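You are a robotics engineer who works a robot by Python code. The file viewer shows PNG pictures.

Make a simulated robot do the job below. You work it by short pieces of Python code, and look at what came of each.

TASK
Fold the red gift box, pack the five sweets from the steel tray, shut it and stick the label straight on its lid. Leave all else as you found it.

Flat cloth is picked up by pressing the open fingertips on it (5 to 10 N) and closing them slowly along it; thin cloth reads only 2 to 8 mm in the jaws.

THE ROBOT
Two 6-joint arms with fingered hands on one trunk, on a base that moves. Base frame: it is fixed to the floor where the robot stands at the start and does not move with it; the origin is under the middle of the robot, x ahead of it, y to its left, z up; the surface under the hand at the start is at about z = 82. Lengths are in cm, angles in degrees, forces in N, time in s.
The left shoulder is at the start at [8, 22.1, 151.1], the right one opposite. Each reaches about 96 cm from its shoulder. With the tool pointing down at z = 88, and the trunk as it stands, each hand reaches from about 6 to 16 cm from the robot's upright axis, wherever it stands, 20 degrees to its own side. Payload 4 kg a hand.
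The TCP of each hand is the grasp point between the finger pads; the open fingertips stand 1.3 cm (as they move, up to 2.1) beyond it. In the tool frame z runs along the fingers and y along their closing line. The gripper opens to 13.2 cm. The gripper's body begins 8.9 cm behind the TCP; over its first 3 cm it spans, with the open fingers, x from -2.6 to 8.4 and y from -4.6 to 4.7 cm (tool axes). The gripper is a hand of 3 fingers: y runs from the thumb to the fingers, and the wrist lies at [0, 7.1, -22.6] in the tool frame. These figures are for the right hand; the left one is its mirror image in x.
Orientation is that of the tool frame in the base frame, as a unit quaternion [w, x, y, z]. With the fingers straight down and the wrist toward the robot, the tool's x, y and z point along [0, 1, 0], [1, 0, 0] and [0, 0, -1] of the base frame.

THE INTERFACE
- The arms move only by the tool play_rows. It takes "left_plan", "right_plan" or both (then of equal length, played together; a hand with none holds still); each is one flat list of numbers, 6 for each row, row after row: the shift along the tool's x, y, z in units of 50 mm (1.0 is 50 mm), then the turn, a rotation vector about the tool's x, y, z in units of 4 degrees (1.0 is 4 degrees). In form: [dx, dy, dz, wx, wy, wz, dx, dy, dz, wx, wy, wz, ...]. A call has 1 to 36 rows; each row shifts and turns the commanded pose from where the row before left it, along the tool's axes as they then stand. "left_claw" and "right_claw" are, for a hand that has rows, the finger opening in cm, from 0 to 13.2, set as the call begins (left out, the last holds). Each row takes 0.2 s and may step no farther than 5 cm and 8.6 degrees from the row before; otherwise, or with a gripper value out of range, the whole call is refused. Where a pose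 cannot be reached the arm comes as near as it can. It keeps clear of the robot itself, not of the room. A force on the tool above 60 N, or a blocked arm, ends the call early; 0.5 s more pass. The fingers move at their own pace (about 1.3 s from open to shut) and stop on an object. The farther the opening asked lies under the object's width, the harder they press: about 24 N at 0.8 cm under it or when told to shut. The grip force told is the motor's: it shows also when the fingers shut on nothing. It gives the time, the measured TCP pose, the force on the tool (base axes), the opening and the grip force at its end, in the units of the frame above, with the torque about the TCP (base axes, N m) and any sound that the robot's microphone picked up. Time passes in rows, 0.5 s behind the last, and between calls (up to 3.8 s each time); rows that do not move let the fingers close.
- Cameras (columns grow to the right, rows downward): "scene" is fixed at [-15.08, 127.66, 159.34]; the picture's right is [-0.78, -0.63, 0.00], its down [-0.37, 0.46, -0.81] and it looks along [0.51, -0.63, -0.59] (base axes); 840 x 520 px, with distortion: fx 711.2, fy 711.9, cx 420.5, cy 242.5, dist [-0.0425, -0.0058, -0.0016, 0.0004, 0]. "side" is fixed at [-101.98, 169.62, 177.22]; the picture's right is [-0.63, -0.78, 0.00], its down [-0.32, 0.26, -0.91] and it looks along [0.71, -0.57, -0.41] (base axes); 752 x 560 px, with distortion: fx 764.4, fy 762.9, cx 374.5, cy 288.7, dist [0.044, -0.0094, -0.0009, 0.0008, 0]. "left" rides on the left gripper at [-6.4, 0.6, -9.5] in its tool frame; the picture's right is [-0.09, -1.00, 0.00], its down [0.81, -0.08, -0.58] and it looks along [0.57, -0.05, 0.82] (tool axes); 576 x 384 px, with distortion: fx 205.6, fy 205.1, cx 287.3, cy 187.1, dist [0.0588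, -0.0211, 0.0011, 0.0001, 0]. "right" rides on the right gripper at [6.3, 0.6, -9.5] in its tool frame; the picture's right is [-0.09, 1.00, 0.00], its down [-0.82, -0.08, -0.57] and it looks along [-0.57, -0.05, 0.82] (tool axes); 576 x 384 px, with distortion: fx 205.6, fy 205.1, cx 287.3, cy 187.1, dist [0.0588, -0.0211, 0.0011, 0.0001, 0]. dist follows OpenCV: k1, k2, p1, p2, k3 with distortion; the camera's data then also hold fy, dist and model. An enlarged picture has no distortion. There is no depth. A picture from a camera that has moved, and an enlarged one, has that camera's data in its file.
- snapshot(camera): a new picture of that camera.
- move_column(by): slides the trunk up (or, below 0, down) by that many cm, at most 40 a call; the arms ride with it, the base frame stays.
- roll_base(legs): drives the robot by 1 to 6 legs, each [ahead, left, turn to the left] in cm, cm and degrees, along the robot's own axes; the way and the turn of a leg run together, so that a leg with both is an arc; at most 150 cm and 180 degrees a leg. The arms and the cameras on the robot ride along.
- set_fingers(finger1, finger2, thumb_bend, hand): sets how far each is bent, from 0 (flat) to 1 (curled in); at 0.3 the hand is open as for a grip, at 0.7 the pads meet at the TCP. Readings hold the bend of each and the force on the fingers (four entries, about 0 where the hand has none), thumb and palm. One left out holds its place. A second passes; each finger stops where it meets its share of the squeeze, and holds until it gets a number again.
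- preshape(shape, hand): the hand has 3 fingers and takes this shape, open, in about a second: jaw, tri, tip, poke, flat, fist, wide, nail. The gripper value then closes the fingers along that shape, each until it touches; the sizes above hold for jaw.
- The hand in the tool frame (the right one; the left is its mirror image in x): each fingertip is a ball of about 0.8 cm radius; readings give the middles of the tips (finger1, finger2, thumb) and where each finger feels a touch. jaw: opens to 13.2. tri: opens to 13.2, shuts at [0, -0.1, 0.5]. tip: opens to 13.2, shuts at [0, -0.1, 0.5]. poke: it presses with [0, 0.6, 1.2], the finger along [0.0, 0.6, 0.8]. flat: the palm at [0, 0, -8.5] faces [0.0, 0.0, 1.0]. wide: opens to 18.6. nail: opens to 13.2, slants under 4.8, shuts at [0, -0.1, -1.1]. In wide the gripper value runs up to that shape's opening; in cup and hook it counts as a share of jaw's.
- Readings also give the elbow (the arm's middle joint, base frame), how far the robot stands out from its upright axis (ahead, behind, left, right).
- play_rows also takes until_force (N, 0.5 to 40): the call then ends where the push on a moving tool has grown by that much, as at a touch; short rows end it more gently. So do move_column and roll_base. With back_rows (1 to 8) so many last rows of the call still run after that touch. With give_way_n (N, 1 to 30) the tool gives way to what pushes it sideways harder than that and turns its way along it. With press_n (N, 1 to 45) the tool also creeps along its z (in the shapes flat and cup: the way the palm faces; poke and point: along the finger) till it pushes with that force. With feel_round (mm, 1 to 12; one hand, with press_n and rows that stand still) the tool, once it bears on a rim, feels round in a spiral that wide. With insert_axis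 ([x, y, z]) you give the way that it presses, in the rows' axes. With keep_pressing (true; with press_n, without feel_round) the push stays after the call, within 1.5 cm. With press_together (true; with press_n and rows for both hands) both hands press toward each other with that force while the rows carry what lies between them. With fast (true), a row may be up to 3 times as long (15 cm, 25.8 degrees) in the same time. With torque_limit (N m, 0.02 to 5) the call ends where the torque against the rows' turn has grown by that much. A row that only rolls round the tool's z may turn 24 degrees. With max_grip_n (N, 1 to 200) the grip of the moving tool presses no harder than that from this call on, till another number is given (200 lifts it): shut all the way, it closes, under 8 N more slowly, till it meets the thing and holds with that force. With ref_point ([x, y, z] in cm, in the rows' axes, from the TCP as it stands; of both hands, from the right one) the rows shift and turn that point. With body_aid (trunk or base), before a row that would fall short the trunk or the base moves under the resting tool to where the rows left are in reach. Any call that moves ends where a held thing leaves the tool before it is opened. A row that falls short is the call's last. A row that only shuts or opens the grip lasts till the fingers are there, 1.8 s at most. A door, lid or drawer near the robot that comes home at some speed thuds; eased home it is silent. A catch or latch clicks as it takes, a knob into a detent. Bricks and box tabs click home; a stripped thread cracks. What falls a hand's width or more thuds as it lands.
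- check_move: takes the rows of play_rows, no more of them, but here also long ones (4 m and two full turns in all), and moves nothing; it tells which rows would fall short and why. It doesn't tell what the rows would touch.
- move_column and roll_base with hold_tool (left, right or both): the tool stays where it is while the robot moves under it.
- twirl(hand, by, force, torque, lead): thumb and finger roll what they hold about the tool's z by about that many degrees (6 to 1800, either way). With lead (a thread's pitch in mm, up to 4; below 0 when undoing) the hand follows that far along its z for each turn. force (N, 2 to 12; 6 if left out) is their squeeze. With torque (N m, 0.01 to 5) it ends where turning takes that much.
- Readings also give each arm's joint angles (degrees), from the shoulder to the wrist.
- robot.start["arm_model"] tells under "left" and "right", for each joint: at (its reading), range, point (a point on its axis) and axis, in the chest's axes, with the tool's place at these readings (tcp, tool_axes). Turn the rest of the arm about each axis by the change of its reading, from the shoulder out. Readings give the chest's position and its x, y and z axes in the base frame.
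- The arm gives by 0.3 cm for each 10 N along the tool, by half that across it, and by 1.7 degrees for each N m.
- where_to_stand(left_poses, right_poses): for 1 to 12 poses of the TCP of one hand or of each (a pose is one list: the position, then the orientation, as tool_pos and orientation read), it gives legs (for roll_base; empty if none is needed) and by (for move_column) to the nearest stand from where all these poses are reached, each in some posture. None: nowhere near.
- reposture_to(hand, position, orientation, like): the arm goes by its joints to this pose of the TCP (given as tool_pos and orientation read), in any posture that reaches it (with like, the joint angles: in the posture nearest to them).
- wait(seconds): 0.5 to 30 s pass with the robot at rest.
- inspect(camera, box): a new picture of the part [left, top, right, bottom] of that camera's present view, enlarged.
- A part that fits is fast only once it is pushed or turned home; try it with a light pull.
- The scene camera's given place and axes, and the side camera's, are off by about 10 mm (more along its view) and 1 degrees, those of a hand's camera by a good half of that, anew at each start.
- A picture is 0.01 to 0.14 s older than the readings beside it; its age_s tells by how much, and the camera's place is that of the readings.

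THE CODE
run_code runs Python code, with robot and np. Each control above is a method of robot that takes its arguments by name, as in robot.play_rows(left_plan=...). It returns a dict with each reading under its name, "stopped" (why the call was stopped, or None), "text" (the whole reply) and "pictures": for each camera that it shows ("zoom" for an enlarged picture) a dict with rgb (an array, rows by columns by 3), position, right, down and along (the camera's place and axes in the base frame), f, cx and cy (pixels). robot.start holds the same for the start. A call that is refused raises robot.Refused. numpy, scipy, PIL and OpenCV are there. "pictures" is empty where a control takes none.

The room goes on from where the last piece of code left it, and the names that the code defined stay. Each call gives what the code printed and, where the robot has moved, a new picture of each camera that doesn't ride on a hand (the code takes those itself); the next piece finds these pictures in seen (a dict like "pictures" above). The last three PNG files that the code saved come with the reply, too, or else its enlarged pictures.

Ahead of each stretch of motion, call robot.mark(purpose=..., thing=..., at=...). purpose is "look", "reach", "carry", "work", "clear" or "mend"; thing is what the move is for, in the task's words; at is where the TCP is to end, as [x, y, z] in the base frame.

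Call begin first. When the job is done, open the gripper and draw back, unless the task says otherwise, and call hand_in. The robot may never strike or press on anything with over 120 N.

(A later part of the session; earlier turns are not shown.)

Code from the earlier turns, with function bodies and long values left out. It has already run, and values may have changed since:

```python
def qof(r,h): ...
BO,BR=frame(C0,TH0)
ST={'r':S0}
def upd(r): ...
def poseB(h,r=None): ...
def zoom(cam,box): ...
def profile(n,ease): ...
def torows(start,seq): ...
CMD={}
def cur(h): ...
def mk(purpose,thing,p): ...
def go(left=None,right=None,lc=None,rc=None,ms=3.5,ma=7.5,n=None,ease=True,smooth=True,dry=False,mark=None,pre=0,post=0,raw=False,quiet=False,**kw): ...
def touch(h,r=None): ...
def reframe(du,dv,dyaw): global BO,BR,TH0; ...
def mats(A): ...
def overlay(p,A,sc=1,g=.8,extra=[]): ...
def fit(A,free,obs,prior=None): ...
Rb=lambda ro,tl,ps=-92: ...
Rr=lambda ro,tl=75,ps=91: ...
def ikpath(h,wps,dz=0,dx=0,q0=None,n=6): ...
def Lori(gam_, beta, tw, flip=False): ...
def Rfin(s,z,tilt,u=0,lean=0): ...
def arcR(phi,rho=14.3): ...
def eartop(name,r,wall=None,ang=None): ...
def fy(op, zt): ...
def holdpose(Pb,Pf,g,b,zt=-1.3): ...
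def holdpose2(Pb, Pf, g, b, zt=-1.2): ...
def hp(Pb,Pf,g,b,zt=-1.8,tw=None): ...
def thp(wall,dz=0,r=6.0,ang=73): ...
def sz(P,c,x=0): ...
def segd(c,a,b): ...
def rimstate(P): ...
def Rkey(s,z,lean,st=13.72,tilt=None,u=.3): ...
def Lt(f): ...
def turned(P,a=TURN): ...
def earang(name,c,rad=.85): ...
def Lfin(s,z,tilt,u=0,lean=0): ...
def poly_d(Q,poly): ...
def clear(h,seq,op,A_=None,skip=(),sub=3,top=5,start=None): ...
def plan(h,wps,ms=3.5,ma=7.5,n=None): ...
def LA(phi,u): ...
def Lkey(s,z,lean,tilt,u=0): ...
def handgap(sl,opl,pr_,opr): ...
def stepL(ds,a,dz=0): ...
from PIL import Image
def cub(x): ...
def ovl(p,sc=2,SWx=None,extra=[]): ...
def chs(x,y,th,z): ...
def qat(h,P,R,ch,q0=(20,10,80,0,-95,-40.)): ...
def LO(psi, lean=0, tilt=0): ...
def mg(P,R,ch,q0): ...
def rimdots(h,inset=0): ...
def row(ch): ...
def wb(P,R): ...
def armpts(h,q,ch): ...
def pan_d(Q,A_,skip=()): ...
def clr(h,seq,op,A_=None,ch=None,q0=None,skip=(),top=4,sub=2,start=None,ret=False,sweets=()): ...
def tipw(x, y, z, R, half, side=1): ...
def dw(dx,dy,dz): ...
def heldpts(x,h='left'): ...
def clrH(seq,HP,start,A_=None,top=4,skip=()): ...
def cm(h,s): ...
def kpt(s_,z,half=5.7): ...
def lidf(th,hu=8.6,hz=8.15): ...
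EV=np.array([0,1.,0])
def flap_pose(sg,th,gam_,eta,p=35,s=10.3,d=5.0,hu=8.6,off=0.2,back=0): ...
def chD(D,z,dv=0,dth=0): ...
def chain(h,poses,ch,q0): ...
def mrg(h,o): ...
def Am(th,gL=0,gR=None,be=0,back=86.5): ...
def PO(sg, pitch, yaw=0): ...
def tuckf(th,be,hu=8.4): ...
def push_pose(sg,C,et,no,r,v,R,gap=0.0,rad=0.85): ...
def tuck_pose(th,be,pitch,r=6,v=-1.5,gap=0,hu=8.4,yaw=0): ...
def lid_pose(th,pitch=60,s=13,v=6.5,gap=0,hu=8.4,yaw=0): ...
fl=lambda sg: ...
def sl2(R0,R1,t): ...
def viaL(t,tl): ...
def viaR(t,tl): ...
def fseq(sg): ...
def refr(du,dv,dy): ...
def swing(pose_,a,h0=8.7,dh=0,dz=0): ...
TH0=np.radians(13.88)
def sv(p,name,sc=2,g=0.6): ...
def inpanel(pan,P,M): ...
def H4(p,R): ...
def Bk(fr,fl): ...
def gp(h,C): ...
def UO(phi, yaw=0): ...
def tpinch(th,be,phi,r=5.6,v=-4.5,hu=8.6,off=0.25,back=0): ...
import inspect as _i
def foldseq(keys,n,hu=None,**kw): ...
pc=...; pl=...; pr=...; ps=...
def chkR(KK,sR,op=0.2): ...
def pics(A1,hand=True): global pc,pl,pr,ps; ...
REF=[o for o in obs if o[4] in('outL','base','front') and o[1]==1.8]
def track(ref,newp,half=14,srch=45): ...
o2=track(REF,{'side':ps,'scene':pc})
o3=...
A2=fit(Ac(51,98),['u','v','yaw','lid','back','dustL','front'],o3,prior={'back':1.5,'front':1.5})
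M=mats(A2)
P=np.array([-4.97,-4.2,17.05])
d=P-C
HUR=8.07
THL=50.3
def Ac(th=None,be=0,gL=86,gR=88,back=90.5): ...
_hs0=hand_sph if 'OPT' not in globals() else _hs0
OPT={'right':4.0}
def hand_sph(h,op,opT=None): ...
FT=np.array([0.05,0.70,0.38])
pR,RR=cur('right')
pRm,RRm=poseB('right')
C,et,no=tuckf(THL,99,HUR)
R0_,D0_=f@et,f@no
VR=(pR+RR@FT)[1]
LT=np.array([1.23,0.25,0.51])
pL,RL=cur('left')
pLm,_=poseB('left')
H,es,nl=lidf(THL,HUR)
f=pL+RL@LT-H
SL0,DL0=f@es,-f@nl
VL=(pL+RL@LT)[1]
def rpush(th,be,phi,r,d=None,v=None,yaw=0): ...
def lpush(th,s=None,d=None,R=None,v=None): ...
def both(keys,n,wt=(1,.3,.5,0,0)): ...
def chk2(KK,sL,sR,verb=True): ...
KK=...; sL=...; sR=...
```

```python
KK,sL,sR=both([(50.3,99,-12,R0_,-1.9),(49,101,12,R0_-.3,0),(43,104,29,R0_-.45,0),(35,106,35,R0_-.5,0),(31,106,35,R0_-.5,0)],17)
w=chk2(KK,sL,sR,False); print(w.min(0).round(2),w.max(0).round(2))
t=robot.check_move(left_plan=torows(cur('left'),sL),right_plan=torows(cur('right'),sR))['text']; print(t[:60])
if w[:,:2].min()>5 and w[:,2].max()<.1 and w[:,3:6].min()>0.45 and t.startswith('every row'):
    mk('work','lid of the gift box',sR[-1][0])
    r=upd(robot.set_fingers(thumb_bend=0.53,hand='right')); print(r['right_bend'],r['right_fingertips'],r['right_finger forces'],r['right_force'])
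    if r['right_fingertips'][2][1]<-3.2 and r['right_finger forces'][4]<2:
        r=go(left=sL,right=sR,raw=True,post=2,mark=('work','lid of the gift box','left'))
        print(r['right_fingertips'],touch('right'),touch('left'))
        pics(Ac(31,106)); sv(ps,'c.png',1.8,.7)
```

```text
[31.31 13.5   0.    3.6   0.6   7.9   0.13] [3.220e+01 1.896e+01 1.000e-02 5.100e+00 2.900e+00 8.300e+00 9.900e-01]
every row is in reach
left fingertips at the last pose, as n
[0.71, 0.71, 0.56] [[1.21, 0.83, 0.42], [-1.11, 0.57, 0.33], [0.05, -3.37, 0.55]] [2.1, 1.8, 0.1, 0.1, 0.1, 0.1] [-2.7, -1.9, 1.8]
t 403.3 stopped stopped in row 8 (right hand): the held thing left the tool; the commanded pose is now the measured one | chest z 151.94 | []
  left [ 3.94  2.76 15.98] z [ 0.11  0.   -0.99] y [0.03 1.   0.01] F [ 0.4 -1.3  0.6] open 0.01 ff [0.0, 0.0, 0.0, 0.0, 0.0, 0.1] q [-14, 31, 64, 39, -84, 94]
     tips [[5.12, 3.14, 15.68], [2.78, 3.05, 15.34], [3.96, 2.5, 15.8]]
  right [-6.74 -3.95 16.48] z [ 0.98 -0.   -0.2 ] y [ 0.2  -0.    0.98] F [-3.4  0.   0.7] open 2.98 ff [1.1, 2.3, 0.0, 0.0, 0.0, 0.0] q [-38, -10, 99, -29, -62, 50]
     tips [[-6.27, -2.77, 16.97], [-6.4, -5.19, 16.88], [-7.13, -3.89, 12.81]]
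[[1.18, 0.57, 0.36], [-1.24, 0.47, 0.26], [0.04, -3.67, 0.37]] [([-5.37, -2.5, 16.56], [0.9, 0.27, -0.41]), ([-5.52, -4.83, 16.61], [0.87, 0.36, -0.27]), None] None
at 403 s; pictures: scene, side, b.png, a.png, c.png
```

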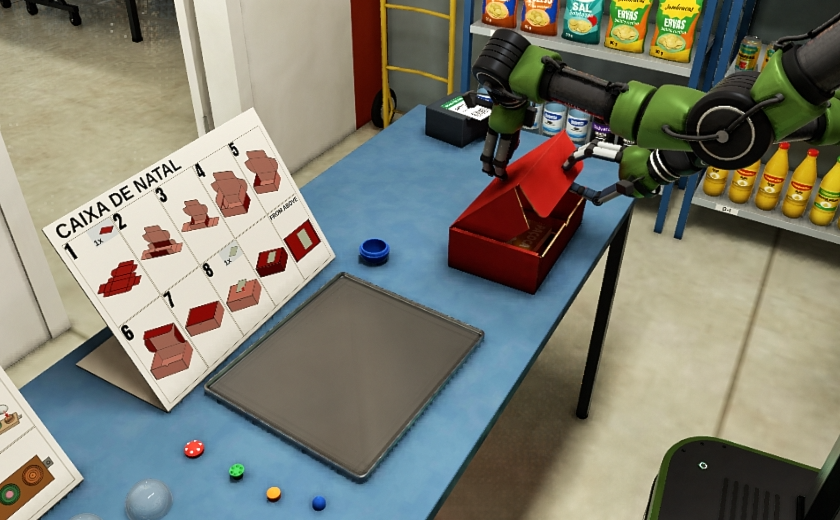

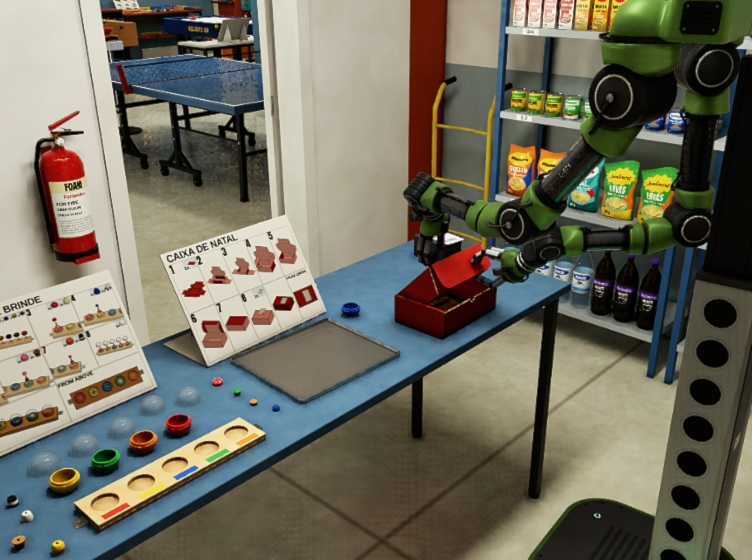

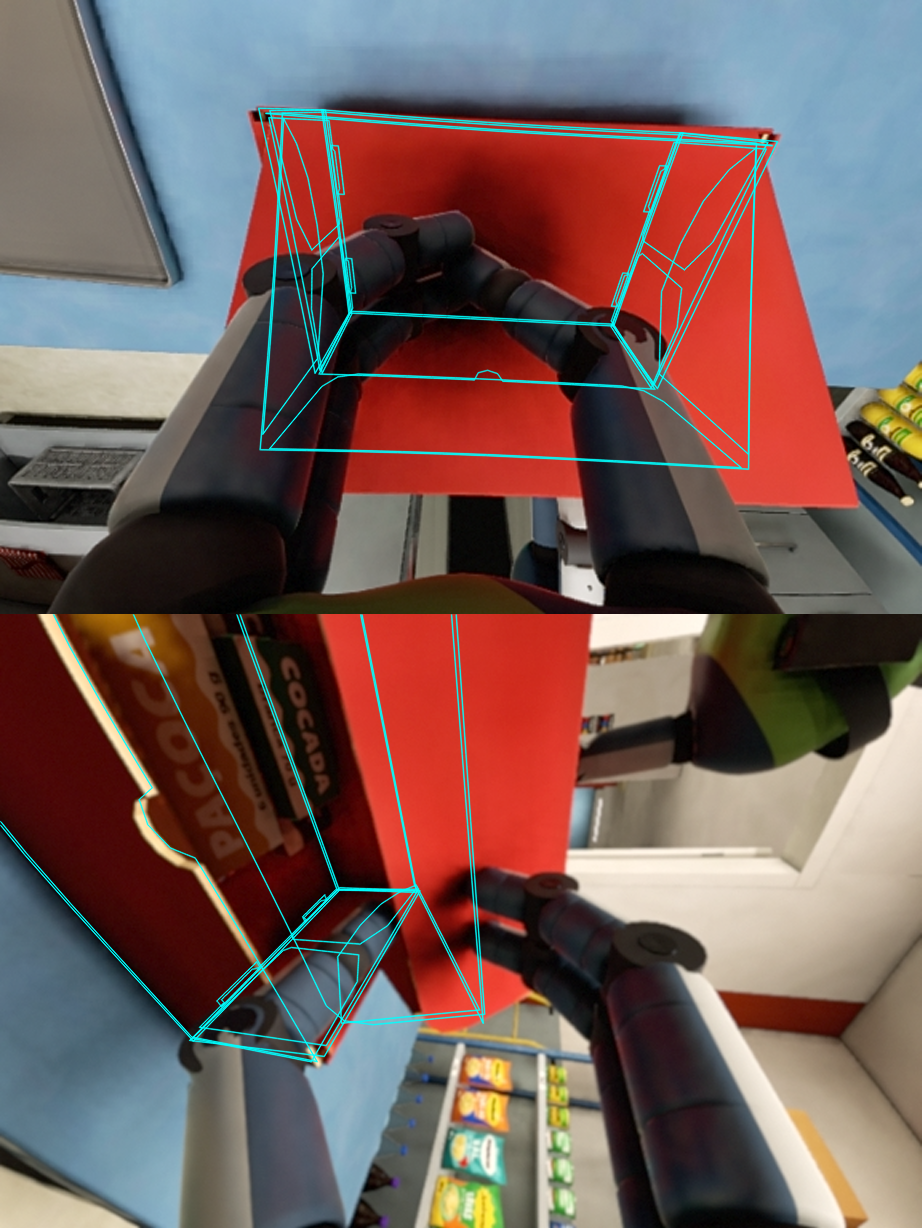

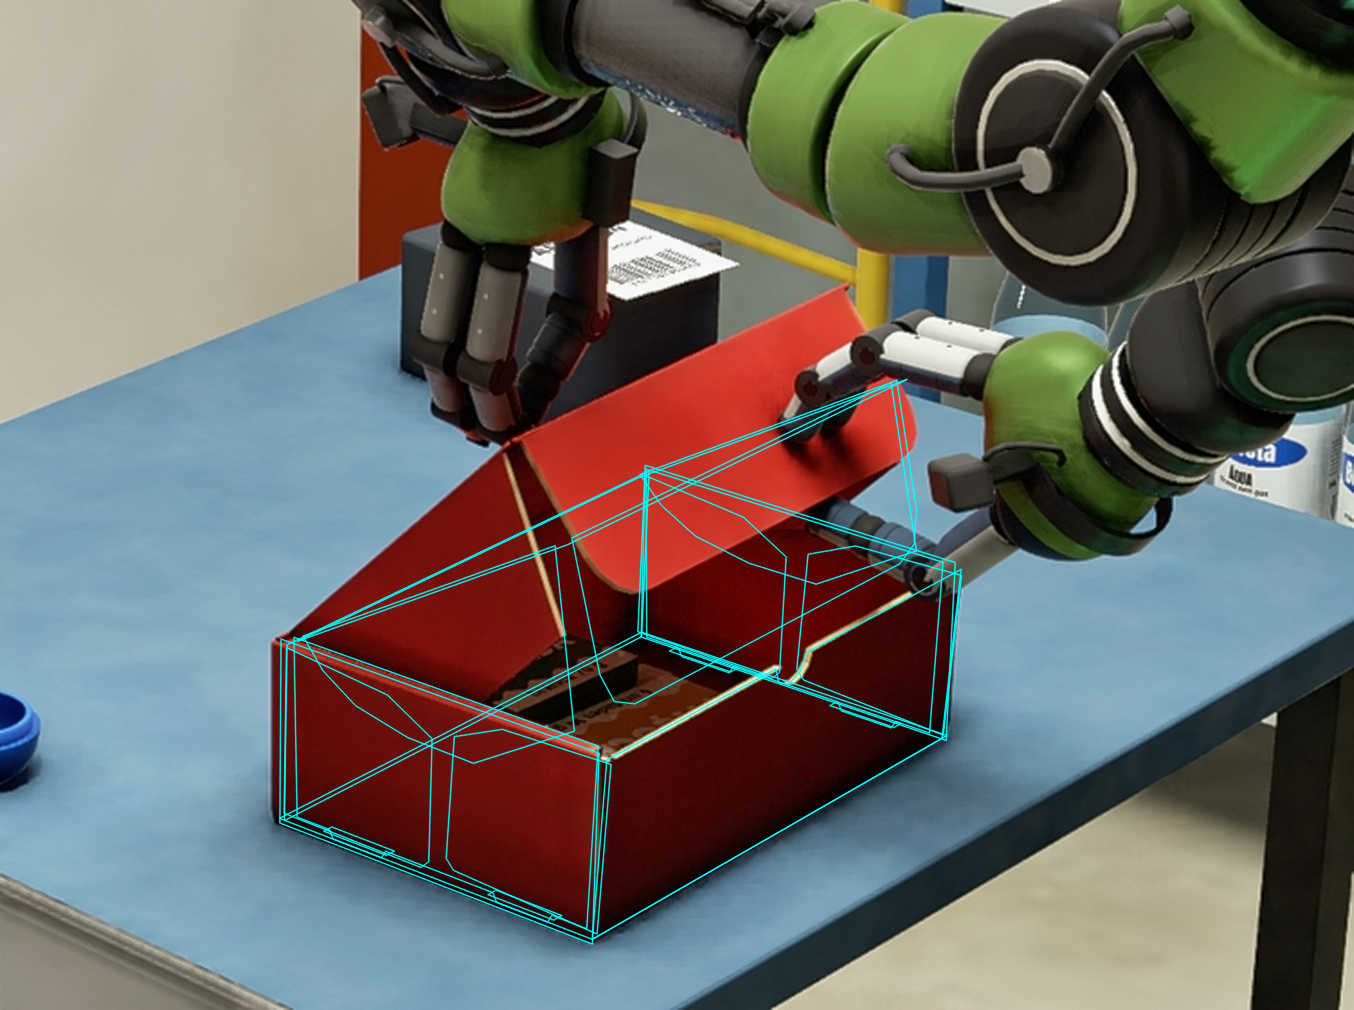

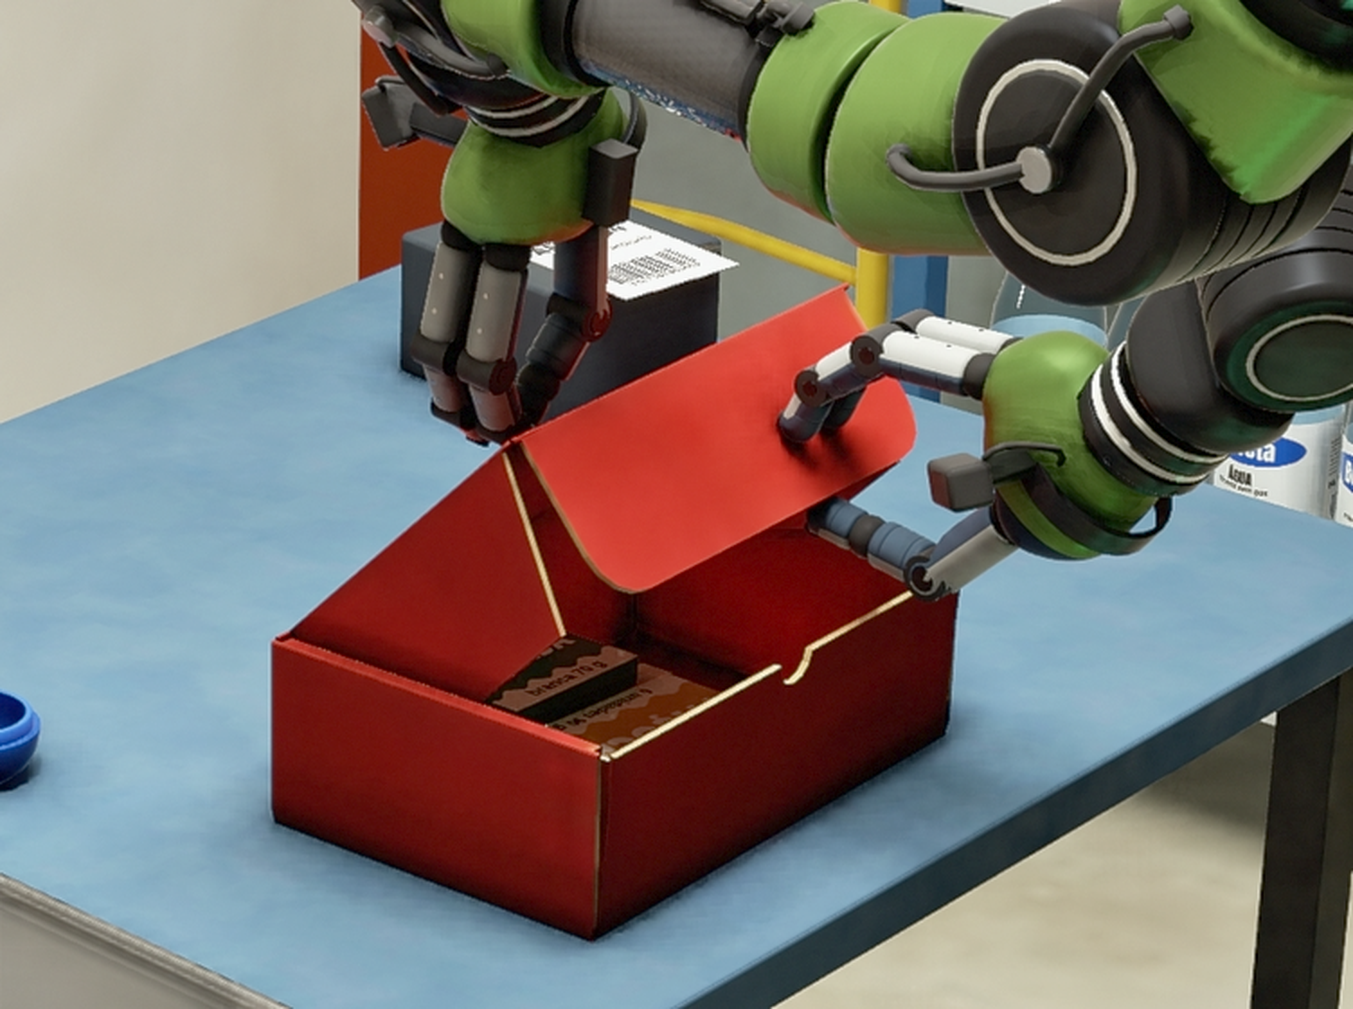

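```python
o2=track(REF,{'side':ps,'scene':pc})
o3=o2+[(ps,1.8,506,452,'dustL',31.4,11.6),(ps,1.8,564,635,'dustL',29,18.7),(ps,1.8,521,439,'tuck',32.15,11.1),(ps,1.8,848,287,'lid',32.15,-11.6),(ps,1.8,606,759,'front',-16.2,12.33),(pl,1.6,249,112,'outL',8.15,20.9),(pl,1.6,780,134,'outR',8.15,-20.9),(pl,1.6,858,506,'lid',32.15,-11.6),(ps,1.8,628,591,'tuck',39.5,9.8)]
A2=fit(Ac(47,99),['u','v','yaw','lid','back','dustL','front','tuck'],o3,prior={'back':1.5,'front':1.5})
print('theta',180-A2['back']-A2['lid'])
Image.fromarray(np.vstack([overlay(pl,A2,1.6),overlay(pr,A2,1.6)])).save('b.png')
Image.fromarray(overlay(pc,A2,1.8)).save('c.png')
print(CMD.keys())
```

```text
side outL 8.15 20.9 (np.int64(-19), np.int64(2)) 8.2 | side outL -8.15 20.9 (np.int64(-6), np.int64(-5)) 31.7 | side base 8.15 12.6 (np.int64(-18), np.int64(2)) 9.8 | side base -8.15 12.6 (np.int64(-6), np.int64(-5)) 5.9 | side base -8.15 -12.5 (np.int64(-32), np.int64(-13)) 6.4 | side front -16.2 -12.33 (np.int64(-34), np.int64(10)) 57.0 | side front -16.2 12.33 (np.int64(-5), np.int64(-5)) 34.5 | scene outL 8.15 20.9 (np.int64(-18), np.int64(5)) 12.2 | scene base 8.15 12.6 (np.int64(-17), np.int64(5)) 8.9 | scene base -8.15 12.6 (np.int64(-9), np.int64(-6)) 10.6 | scene outL -8.15 20.9 (np.int64(-9), np.int64(-6)) 19.3 | scene front -16.2 -12.33 (np.int64(-44), np.int64(-14)) 61.6 | scene front -16.2 12.33 (np.int64(-9), np.int64(-7)) 20.8 | 
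{'u': 0.19, 'v': 0.08, 'yaw': 0.78, 'lid': 42.31, 'back': 91.01, 'dustL': 86.46, 'front': 87.46, 'tuck': 97.93} res mm [1.8 0.4 1.2 2.6 2.3 1.9 1.2 1.1 0.1 0.8 1.3 0.2 3.1 1.1 1.2 2. ]
theta 46.68188150354161
dict_keys([])
at 403 s; pictures: b.png, c.png
```

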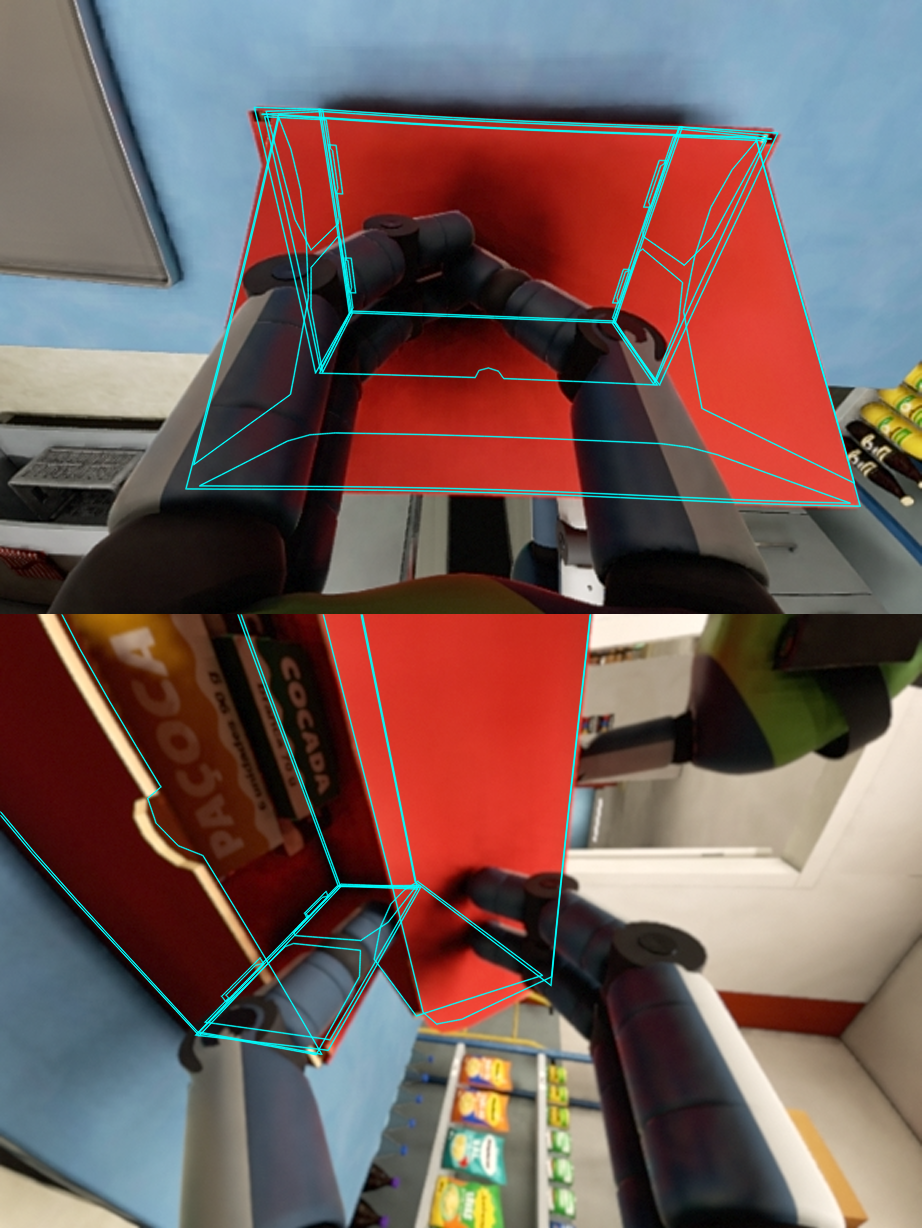

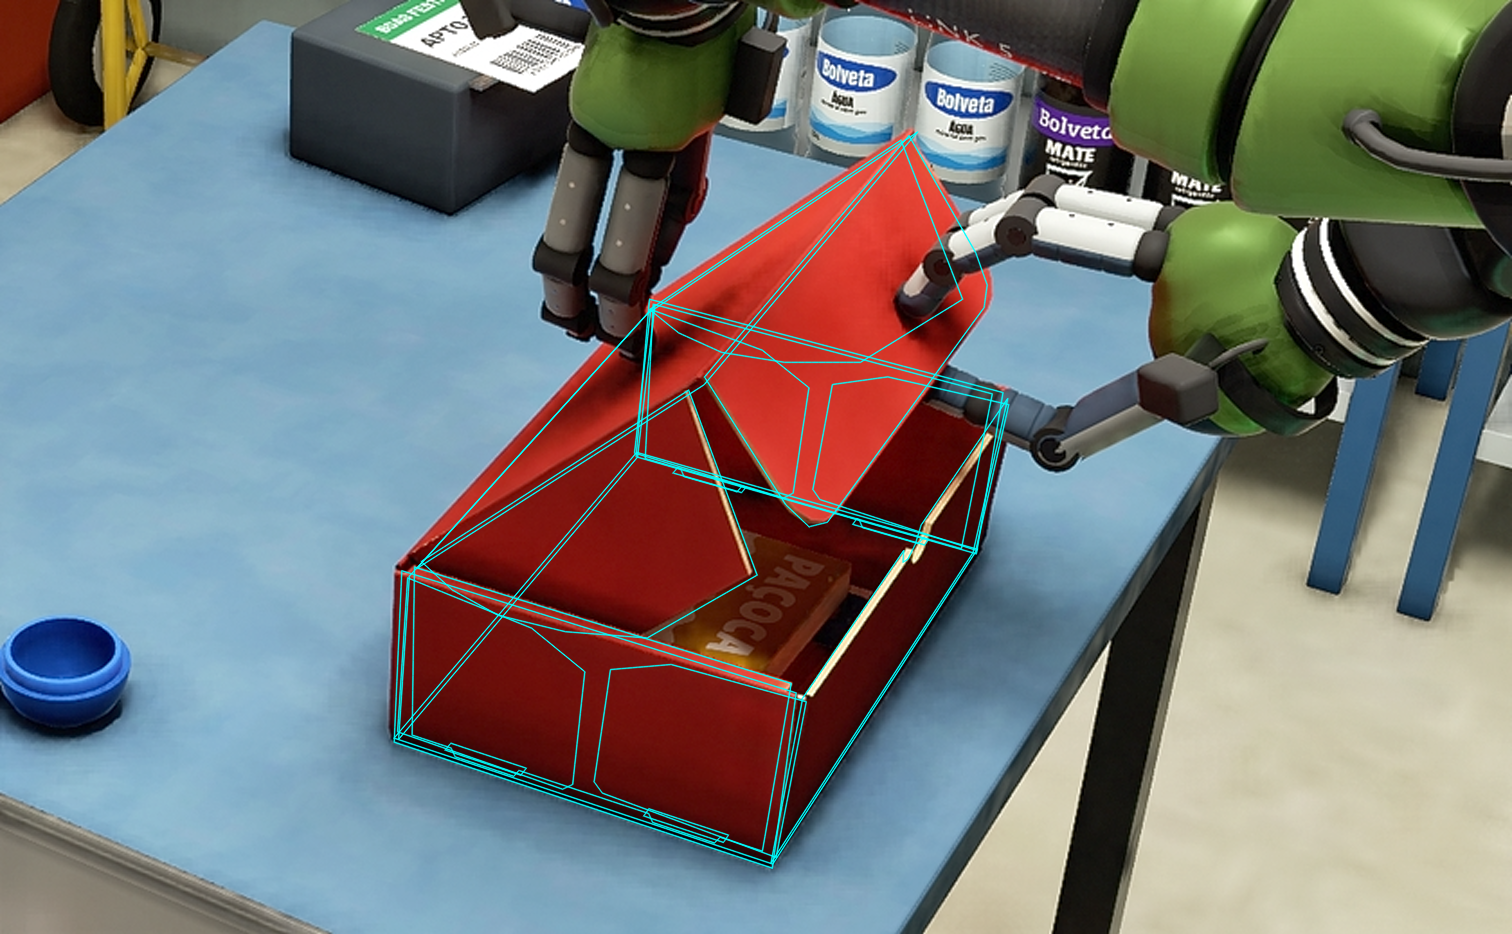

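```python
reframe(0.19,0.08,0.78); print(BO,np.degrees(TH0))
HUR=8.02; THL=46.7
A=dict(A2,u=0,v=0,yaw=0)
FT=np.array([-0.03,0.52,0.31])
pR,RR=cur('right'); C,et,no=tuckf(THL,98,HUR); f=pR+RR@FT-C; R0_,D0_=f@et,f@no; VR=(pR+RR@FT)[1]; print('r,d,v',R0_,D0_,VR)
pL,RL=cur('left'); H,es,nl=lidf(THL,HUR); f=pL+RL@LT-H; SL0,DLm=f@es,-f@nl; VL=(pL+RL@LT)[1]; print('s,d,v',SL0,DLm,VL)
DL0=0.9; RL1=PO(1,84)
shift=[lpush(THL,d=DLm+0.25,v=VL-1.6,R=RL1),lpush(THL,d=DLm+0.25,v=VL-3.8,R=RL1),lpush(THL,d=DLm+0.05,v=-2.2,R=RL1),lpush(THL,d=DL0+.05,v=-2.5,R=RL1)]
VL=-2.5; RL=RL1
KK,sL,sR=both([(46.7,98,11.5,R0_,-0.8),(42,104,28,R0_-.1,0),(35,107,34,R0_-.1,0),(31,107,34,R0_-.1,0)],12)
KK=np.vstack([[KK[0]*0+[46.7,98,11.5,R0_,0]]*4,KK]); sL=shift+sL; sR=[cur('right')]*4+sR
OPT['right']=5.7
w=chk2(KK,sL,sR); 
t=robot.check_move(left_plan=torows(cur('left'),sL),right_plan=torows(cur('right'),sR))['text']; print(t[:60])
if w[:,:2].min()>5 and w[:,2].max()<.1 and w[:,3:6].min()>0.4 and t.startswith('every row') and 0.7<DLm<1.5:
    r=go(left=sL,right=sR,raw=True,post=2,mark=('work','lid of the gift box','left'))
    print(r['right_fingertips'],touch('right'),touch('left'))
    pics(Ac(31,107)); sv(ps,'c.png',1.8,.7)
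```

```text
[37.45590978 29.98991913 81.94      ] 9.569199657207818
r,d,v 4.505223064772543 1.0358934139057983 -3.9720997510851856
s,d,v 8.932870588899878 1.0096145841259876 2.93766395007735
[46.7 98.  11.5  4.5  0. ] [ 4.   1.1 16.2] [-7.  -3.9 16.5] 34 14 0.0 tuck (3.9, 'fprox') front (3.3, 'tmid') tuck ttip 0.2 gap 8.2 [-38, -9, 98, -28, -62, 50]
[46.7 98.  11.5  4.5  0. ] [ 4.  -1.1 16.2] [-7.  -3.9 16.5] 36 14 0.0 tuck (3.9, 'fprox') front (3.3, 'tmid') tuck ttip 0.2 gap 7.9 [-38, -9, 98, -28, -62, 50]
[46.7 98.  11.5  4.5  0. ] [ 3.8 -2.4 16. ] [-7.  -3.9 16.5] 37 14 0.0 tuck (3.7, 'fprox') front (3.3, 'tmid') tuck ttip 0.2 gap 7.4 [-38, -9, 98, -28, -62, 50]
[46.7 98.  11.5  4.5  0. ] [ 3.8 -2.8 15.9] [-7.  -3.9 16.5] 37 14 0.0 tuck (3.6, 'fprox') front (3.3, 'tmid') tuck ttip 0.2 gap 7.3 [-38, -9, 98, -28, -62, 50]
[46.2 98.6 13.1  4.5 -0.7] [ 3.7 -2.8 15.9] [-7.  -3.9 16.3] 37 14 0.0 tuck (3.6, 'fprox') front (3.3, 'tmid') tuck ttip 0.2 gap 7.2 [-37, -9, 98, -27, -63, 49]
[45.3 99.7 16.3  4.5 -0.6] [ 3.6 -2.8 15.8] [-7.1 -3.9 16.1] 37 15 0.0 tuck (3.7, 'fprox') front (3.2, 'ttip') tuck ttip 0.2 gap 7.2 [-37, -8, 99, -24, -66, 46]
[ 44.4 100.9  19.4   4.5  -0.4] [ 3.4 -2.8 15.7] [-7.2 -3.9 15.8] 37 15 0.0 tuck (3.8, 'fprox') lid (3.0, 'ftip') tuck ttip 0.2 gap 7.1 [-36, -8, 100, -21, -69, 44]
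[ 43.5 102.   22.6   4.4  -0.3] [ 3.3 -2.8 15.6] [-7.3 -3.9 15.6] 37 16 0.0 tuck (3.9, 'fprox') front (2.9, 'ttip') tuck ttip 0.3 gap 7.0 [-35, -7, 101, -18, -73, 41]
[ 4.260e+01  1.032e+02  2.580e+01  4.400e+00 -1.000e-01] [ 3.2 -2.8 15.5] [-7.3 -3.9 15.3] 37 17 0.0 tuck (3.9, 'fprox') lid (2.6, 'fmid') tuck ttip 0.5 gap 6.9 [-34, -6, 101, -15, -76, 39]
[ 41.5 104.2  28.5   4.4   0. ] [ 3.1 -2.8 15.4] [-7.4 -3.9 15. ] 37 18 0.0 tuck (4.0, 'fprox') lid (2.4, 'fmid') tuck ttip 0.7 gap 6.9 [-33, -5, 101, -13, -79, 38]
[ 39.6 105.   30.    4.4   0. ] [ 2.9 -2.8 15.2] [-7.6 -3.9 14.5] 37 18 0.0 tuck (4.2, 'fprox') front (2.1, 'ttip') tuck ftip 0.7 gap 6.8 [-33, -5, 101, -12, -80, 38]
[ 37.8 105.8  31.6   4.4   0. ] [ 2.7 -2.8 15. ] [-7.8 -3.9 14. ] 37 18 0.0 tuck (4.3, 'fprox') front (1.7, 'ttip') tuck ftip 0.6 gap 6.8 [-33, -5, 100, -11, -81, 37]
[ 36.  106.6  33.2   4.4   0. ] [ 2.5 -2.8 14.8] [-7.9 -3.9 13.5] 38 19 0.0 tuck (4.5, 'fprox') front (1.3, 'ttip') tuck ftip 0.5 gap 6.7 [-32, -4, 99, -10, -82, 37]
[ 33.7 107.   34.    4.4   0. ] [ 2.3 -2.8 14.5] [-8.1 -3.9 12.8] 38 19 0.0 tuck (4.7, 'fprox') front (0.9, 'ttip') tuck ftip 0.4 gap 6.7 [-32, -4, 99, -10, -82, 37]
[ 31.9 107.   34.    4.4   0. ] [ 2.1 -2.8 14.3] [-8.2 -3.9 12.3] 38 19 0.0 tuck (4.8, 'fprox') front (0.7, 'ttip') tuck ftip 0.4 gap 6.7 [-32, -4, 98, -10, -81, 37]
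[ 31.  107.   34.    4.4   0. ] [ 2.  -2.8 14.2] [-8.3 -3.9 12.1] 38 19 0.0 tuck (4.9, 'fmid') front (0.7, 'ttip') tuck ftip 0.3 gap 6.7 [-32, -4, 98, -10, -81, 37]
every row is in reach
left fingertips at the last pose, as n
t 407.2 stopped None | chest z 151.95 | []
  left [ 2.01 -2.88 14.39] z [ 0.11  0.   -0.99] y [0. 1. 0.] F [-0.5  0.3  0.5] open 0.01 ff [0.1, 0.0, 0.0, 0.1, 0.0, 0.1] q [-20, 29, 63, 38, -78, 100]
     tips [[3.18, -2.47, 14.1], [0.85, -2.63, 13.75], [2.04, -3.14, 14.21]]
  right [-8.45 -4.06 12.31] z [ 0.83  0.   -0.55] y [0.55 0.   0.83] F [-2.5 -0.7  2.7] open 2.81 ff [1.7, 1.5, 0.1, 0.0, 0.0, 0.1] q [-32, -5, 99, -10, -80, 37]
     tips [[-8.0, -2.88, 12.6], [-8.02, -5.27, 12.49], [-10.16, -4.03, 9.04]]
[[1.18, 0.49, 0.22], [-1.21, 0.38, 0.25], [0.04, -3.67, 0.37]] [([-7.27, -2.99, 11.9], [0.73, -0.11, -0.7]), ([-7.28, -5.4, 11.8], [0.75, -0.13, -0.68]), None] None
at 407 s; pictures: scene, side, b.png, a.png, c.png
```

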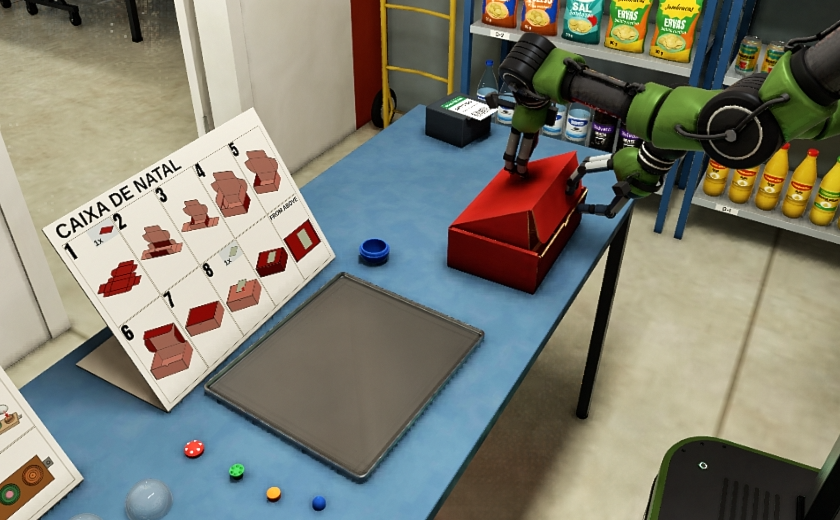

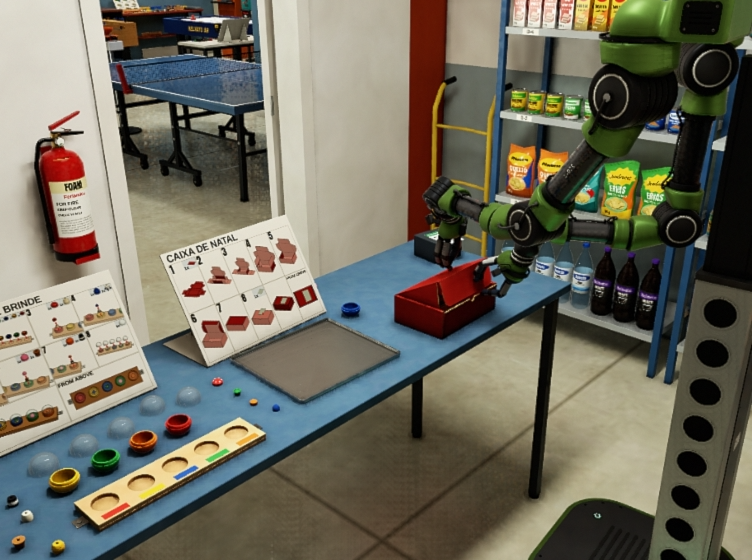

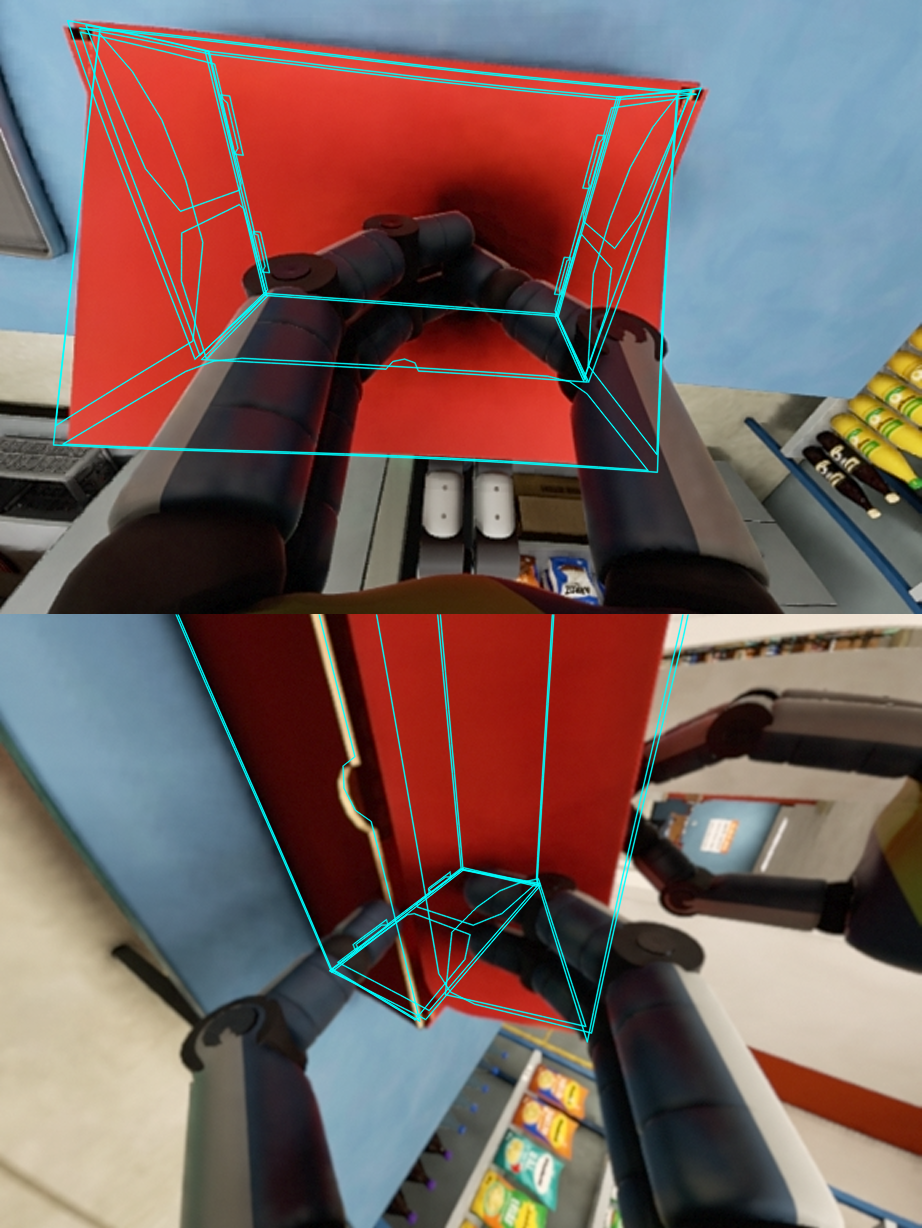

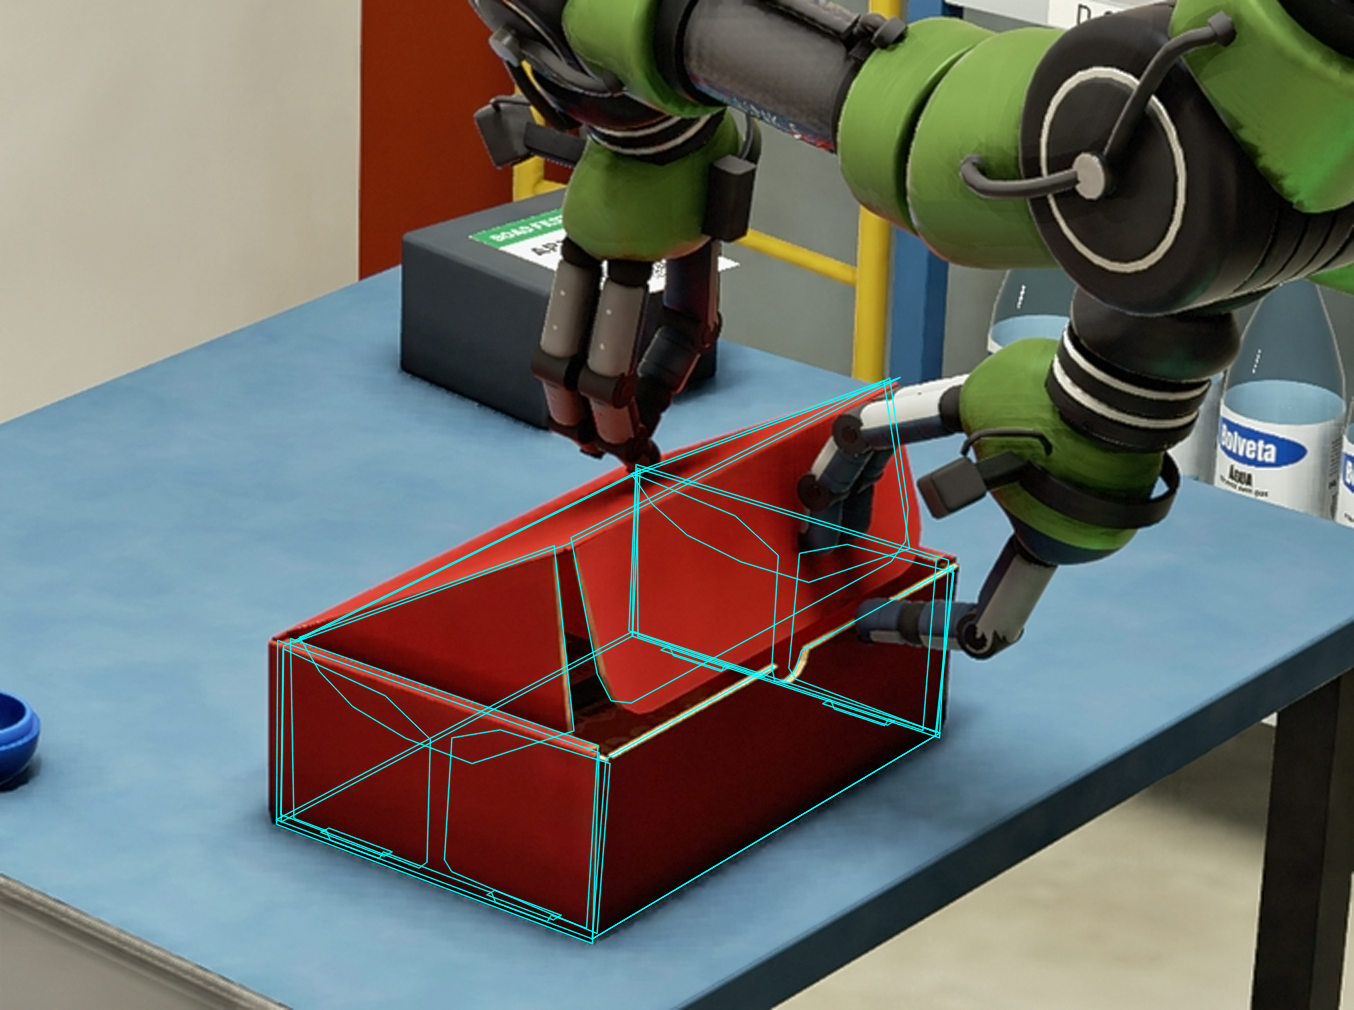

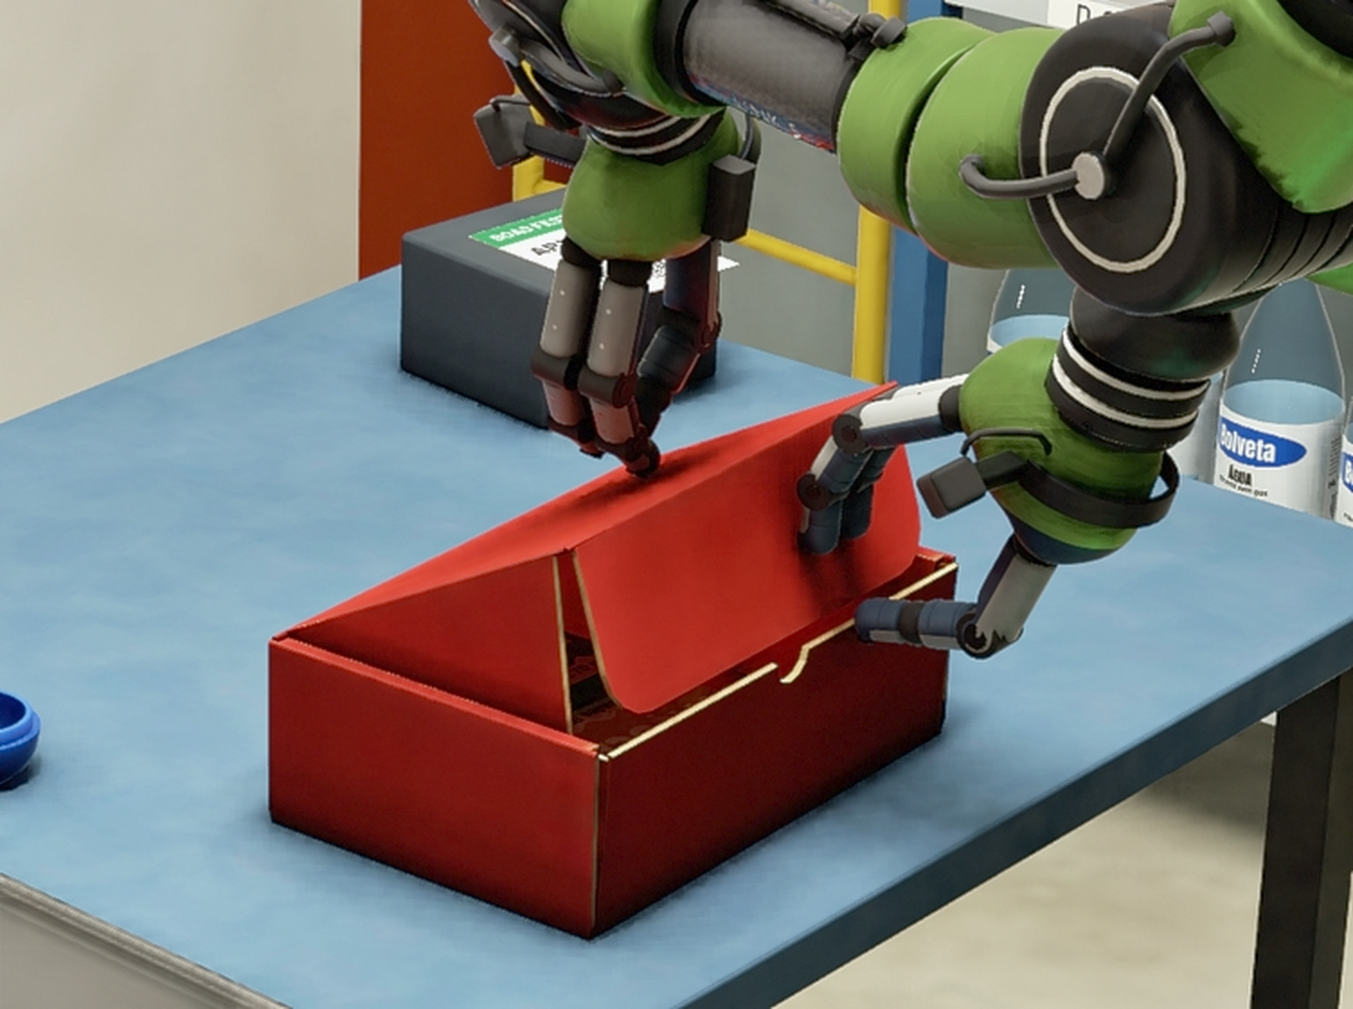

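```python
o2=track(REF,{'side':ps,'scene':pc})
o3=o2+[(ps,1.8,555,558,'dustL',31.4,11.6),(ps,1.8,575,549,'tuck',32.15,11.1),(ps,1.8,896,384,'lid',32.15,-11.6),(ps,1.8,606,757,'front',-16.2,12.33),(ps,1.8,955,565,'front',-16.2,-12.33),(pl,1.6,66,27,'outL',8.15,20.9),(pl,1.6,707,90,'outR',8.15,-20.9),(ps,1.8,637,710,'tuck',39.5,9.8)]
A2=fit(Ac(30,103),['u','v','yaw','lid','back','front','tuck'],o3,prior={'back':1.5,'front':1.5})
print('theta',180-A2['back']-A2['lid'])
M=mats(A2)
Hh=(M['lid']@[16.2,0,0.15,1])[:3]; E=(M['tuck']@[39.6,0,0,1])[:3]; Fr=(M['front']@[-16.2,0,0.3,1])[:3]
print(Hh.round(2),E.round(2),Fr.round(2),'radii',np.linalg.norm(E-Hh),np.linalg.norm(Fr-Hh))
Image.fromarray(overlay(pr,A2,2)).save('b.png')
pz=zoom('scene',[505,180,595,280]); Image.fromarray(overlay(pz,A2,1.5)).save('c.png'); sv(pz,'a.png',1.5,.7)
```

```text
side outL 8.15 20.9 (np.int64(-22), np.int64(2)) 13.7 | side outL -8.15 20.9 (np.int64(-7), np.int64(-5)) 48.1 | side base 8.15 12.6 (np.int64(-22), np.int64(1)) 14.2 | side base -8.15 12.6 (np.int64(-8), np.int64(-6)) 8.9 | side base -8.15 -12.5 (np.int64(-37), np.int64(-13)) 7.6 | side front -16.2 -12.33 (np.int64(-36), np.int64(-14)) 22.0 | side front -16.2 12.33 (np.int64(-7), np.int64(-5)) 47.9 | scene outL 8.15 20.9 (np.int64(-21), np.int64(5)) 17.5 | scene base 8.15 12.6 (np.int64(-20), np.int64(5)) 13.1 | scene base -8.15 12.6 (np.int64(-11), np.int64(-8)) 11.4 | scene outL -8.15 20.9 (np.int64(-11), np.int64(-7)) 21.0 | scene front -16.2 -12.33 (np.int64(-43), np.int64(-14)) 29.1 | scene front -16.2 12.33 (np.int64(-12), np.int64(-8)) 21.4 | 
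{'u': 0.09, 'v': -0.1, 'yaw': 0.02, 'lid': 61.38, 'back': 89.42, 'front': 87.31, 'tuck': 100.02} res mm [3.1 0.7 0.6 2.1 1.1 1.4 1.1 1.7 0.4 0.5 3.7 2.1 1.8]
theta 29.202679068724628
[ 8.31 -0.1   8.15] [-8.17 -0.1   8.96] [-8.27 -0.1   8.17] radii 16.496422128563406 16.572586346534944
at 407 s; pictures: b.png, c.png, a.png
```

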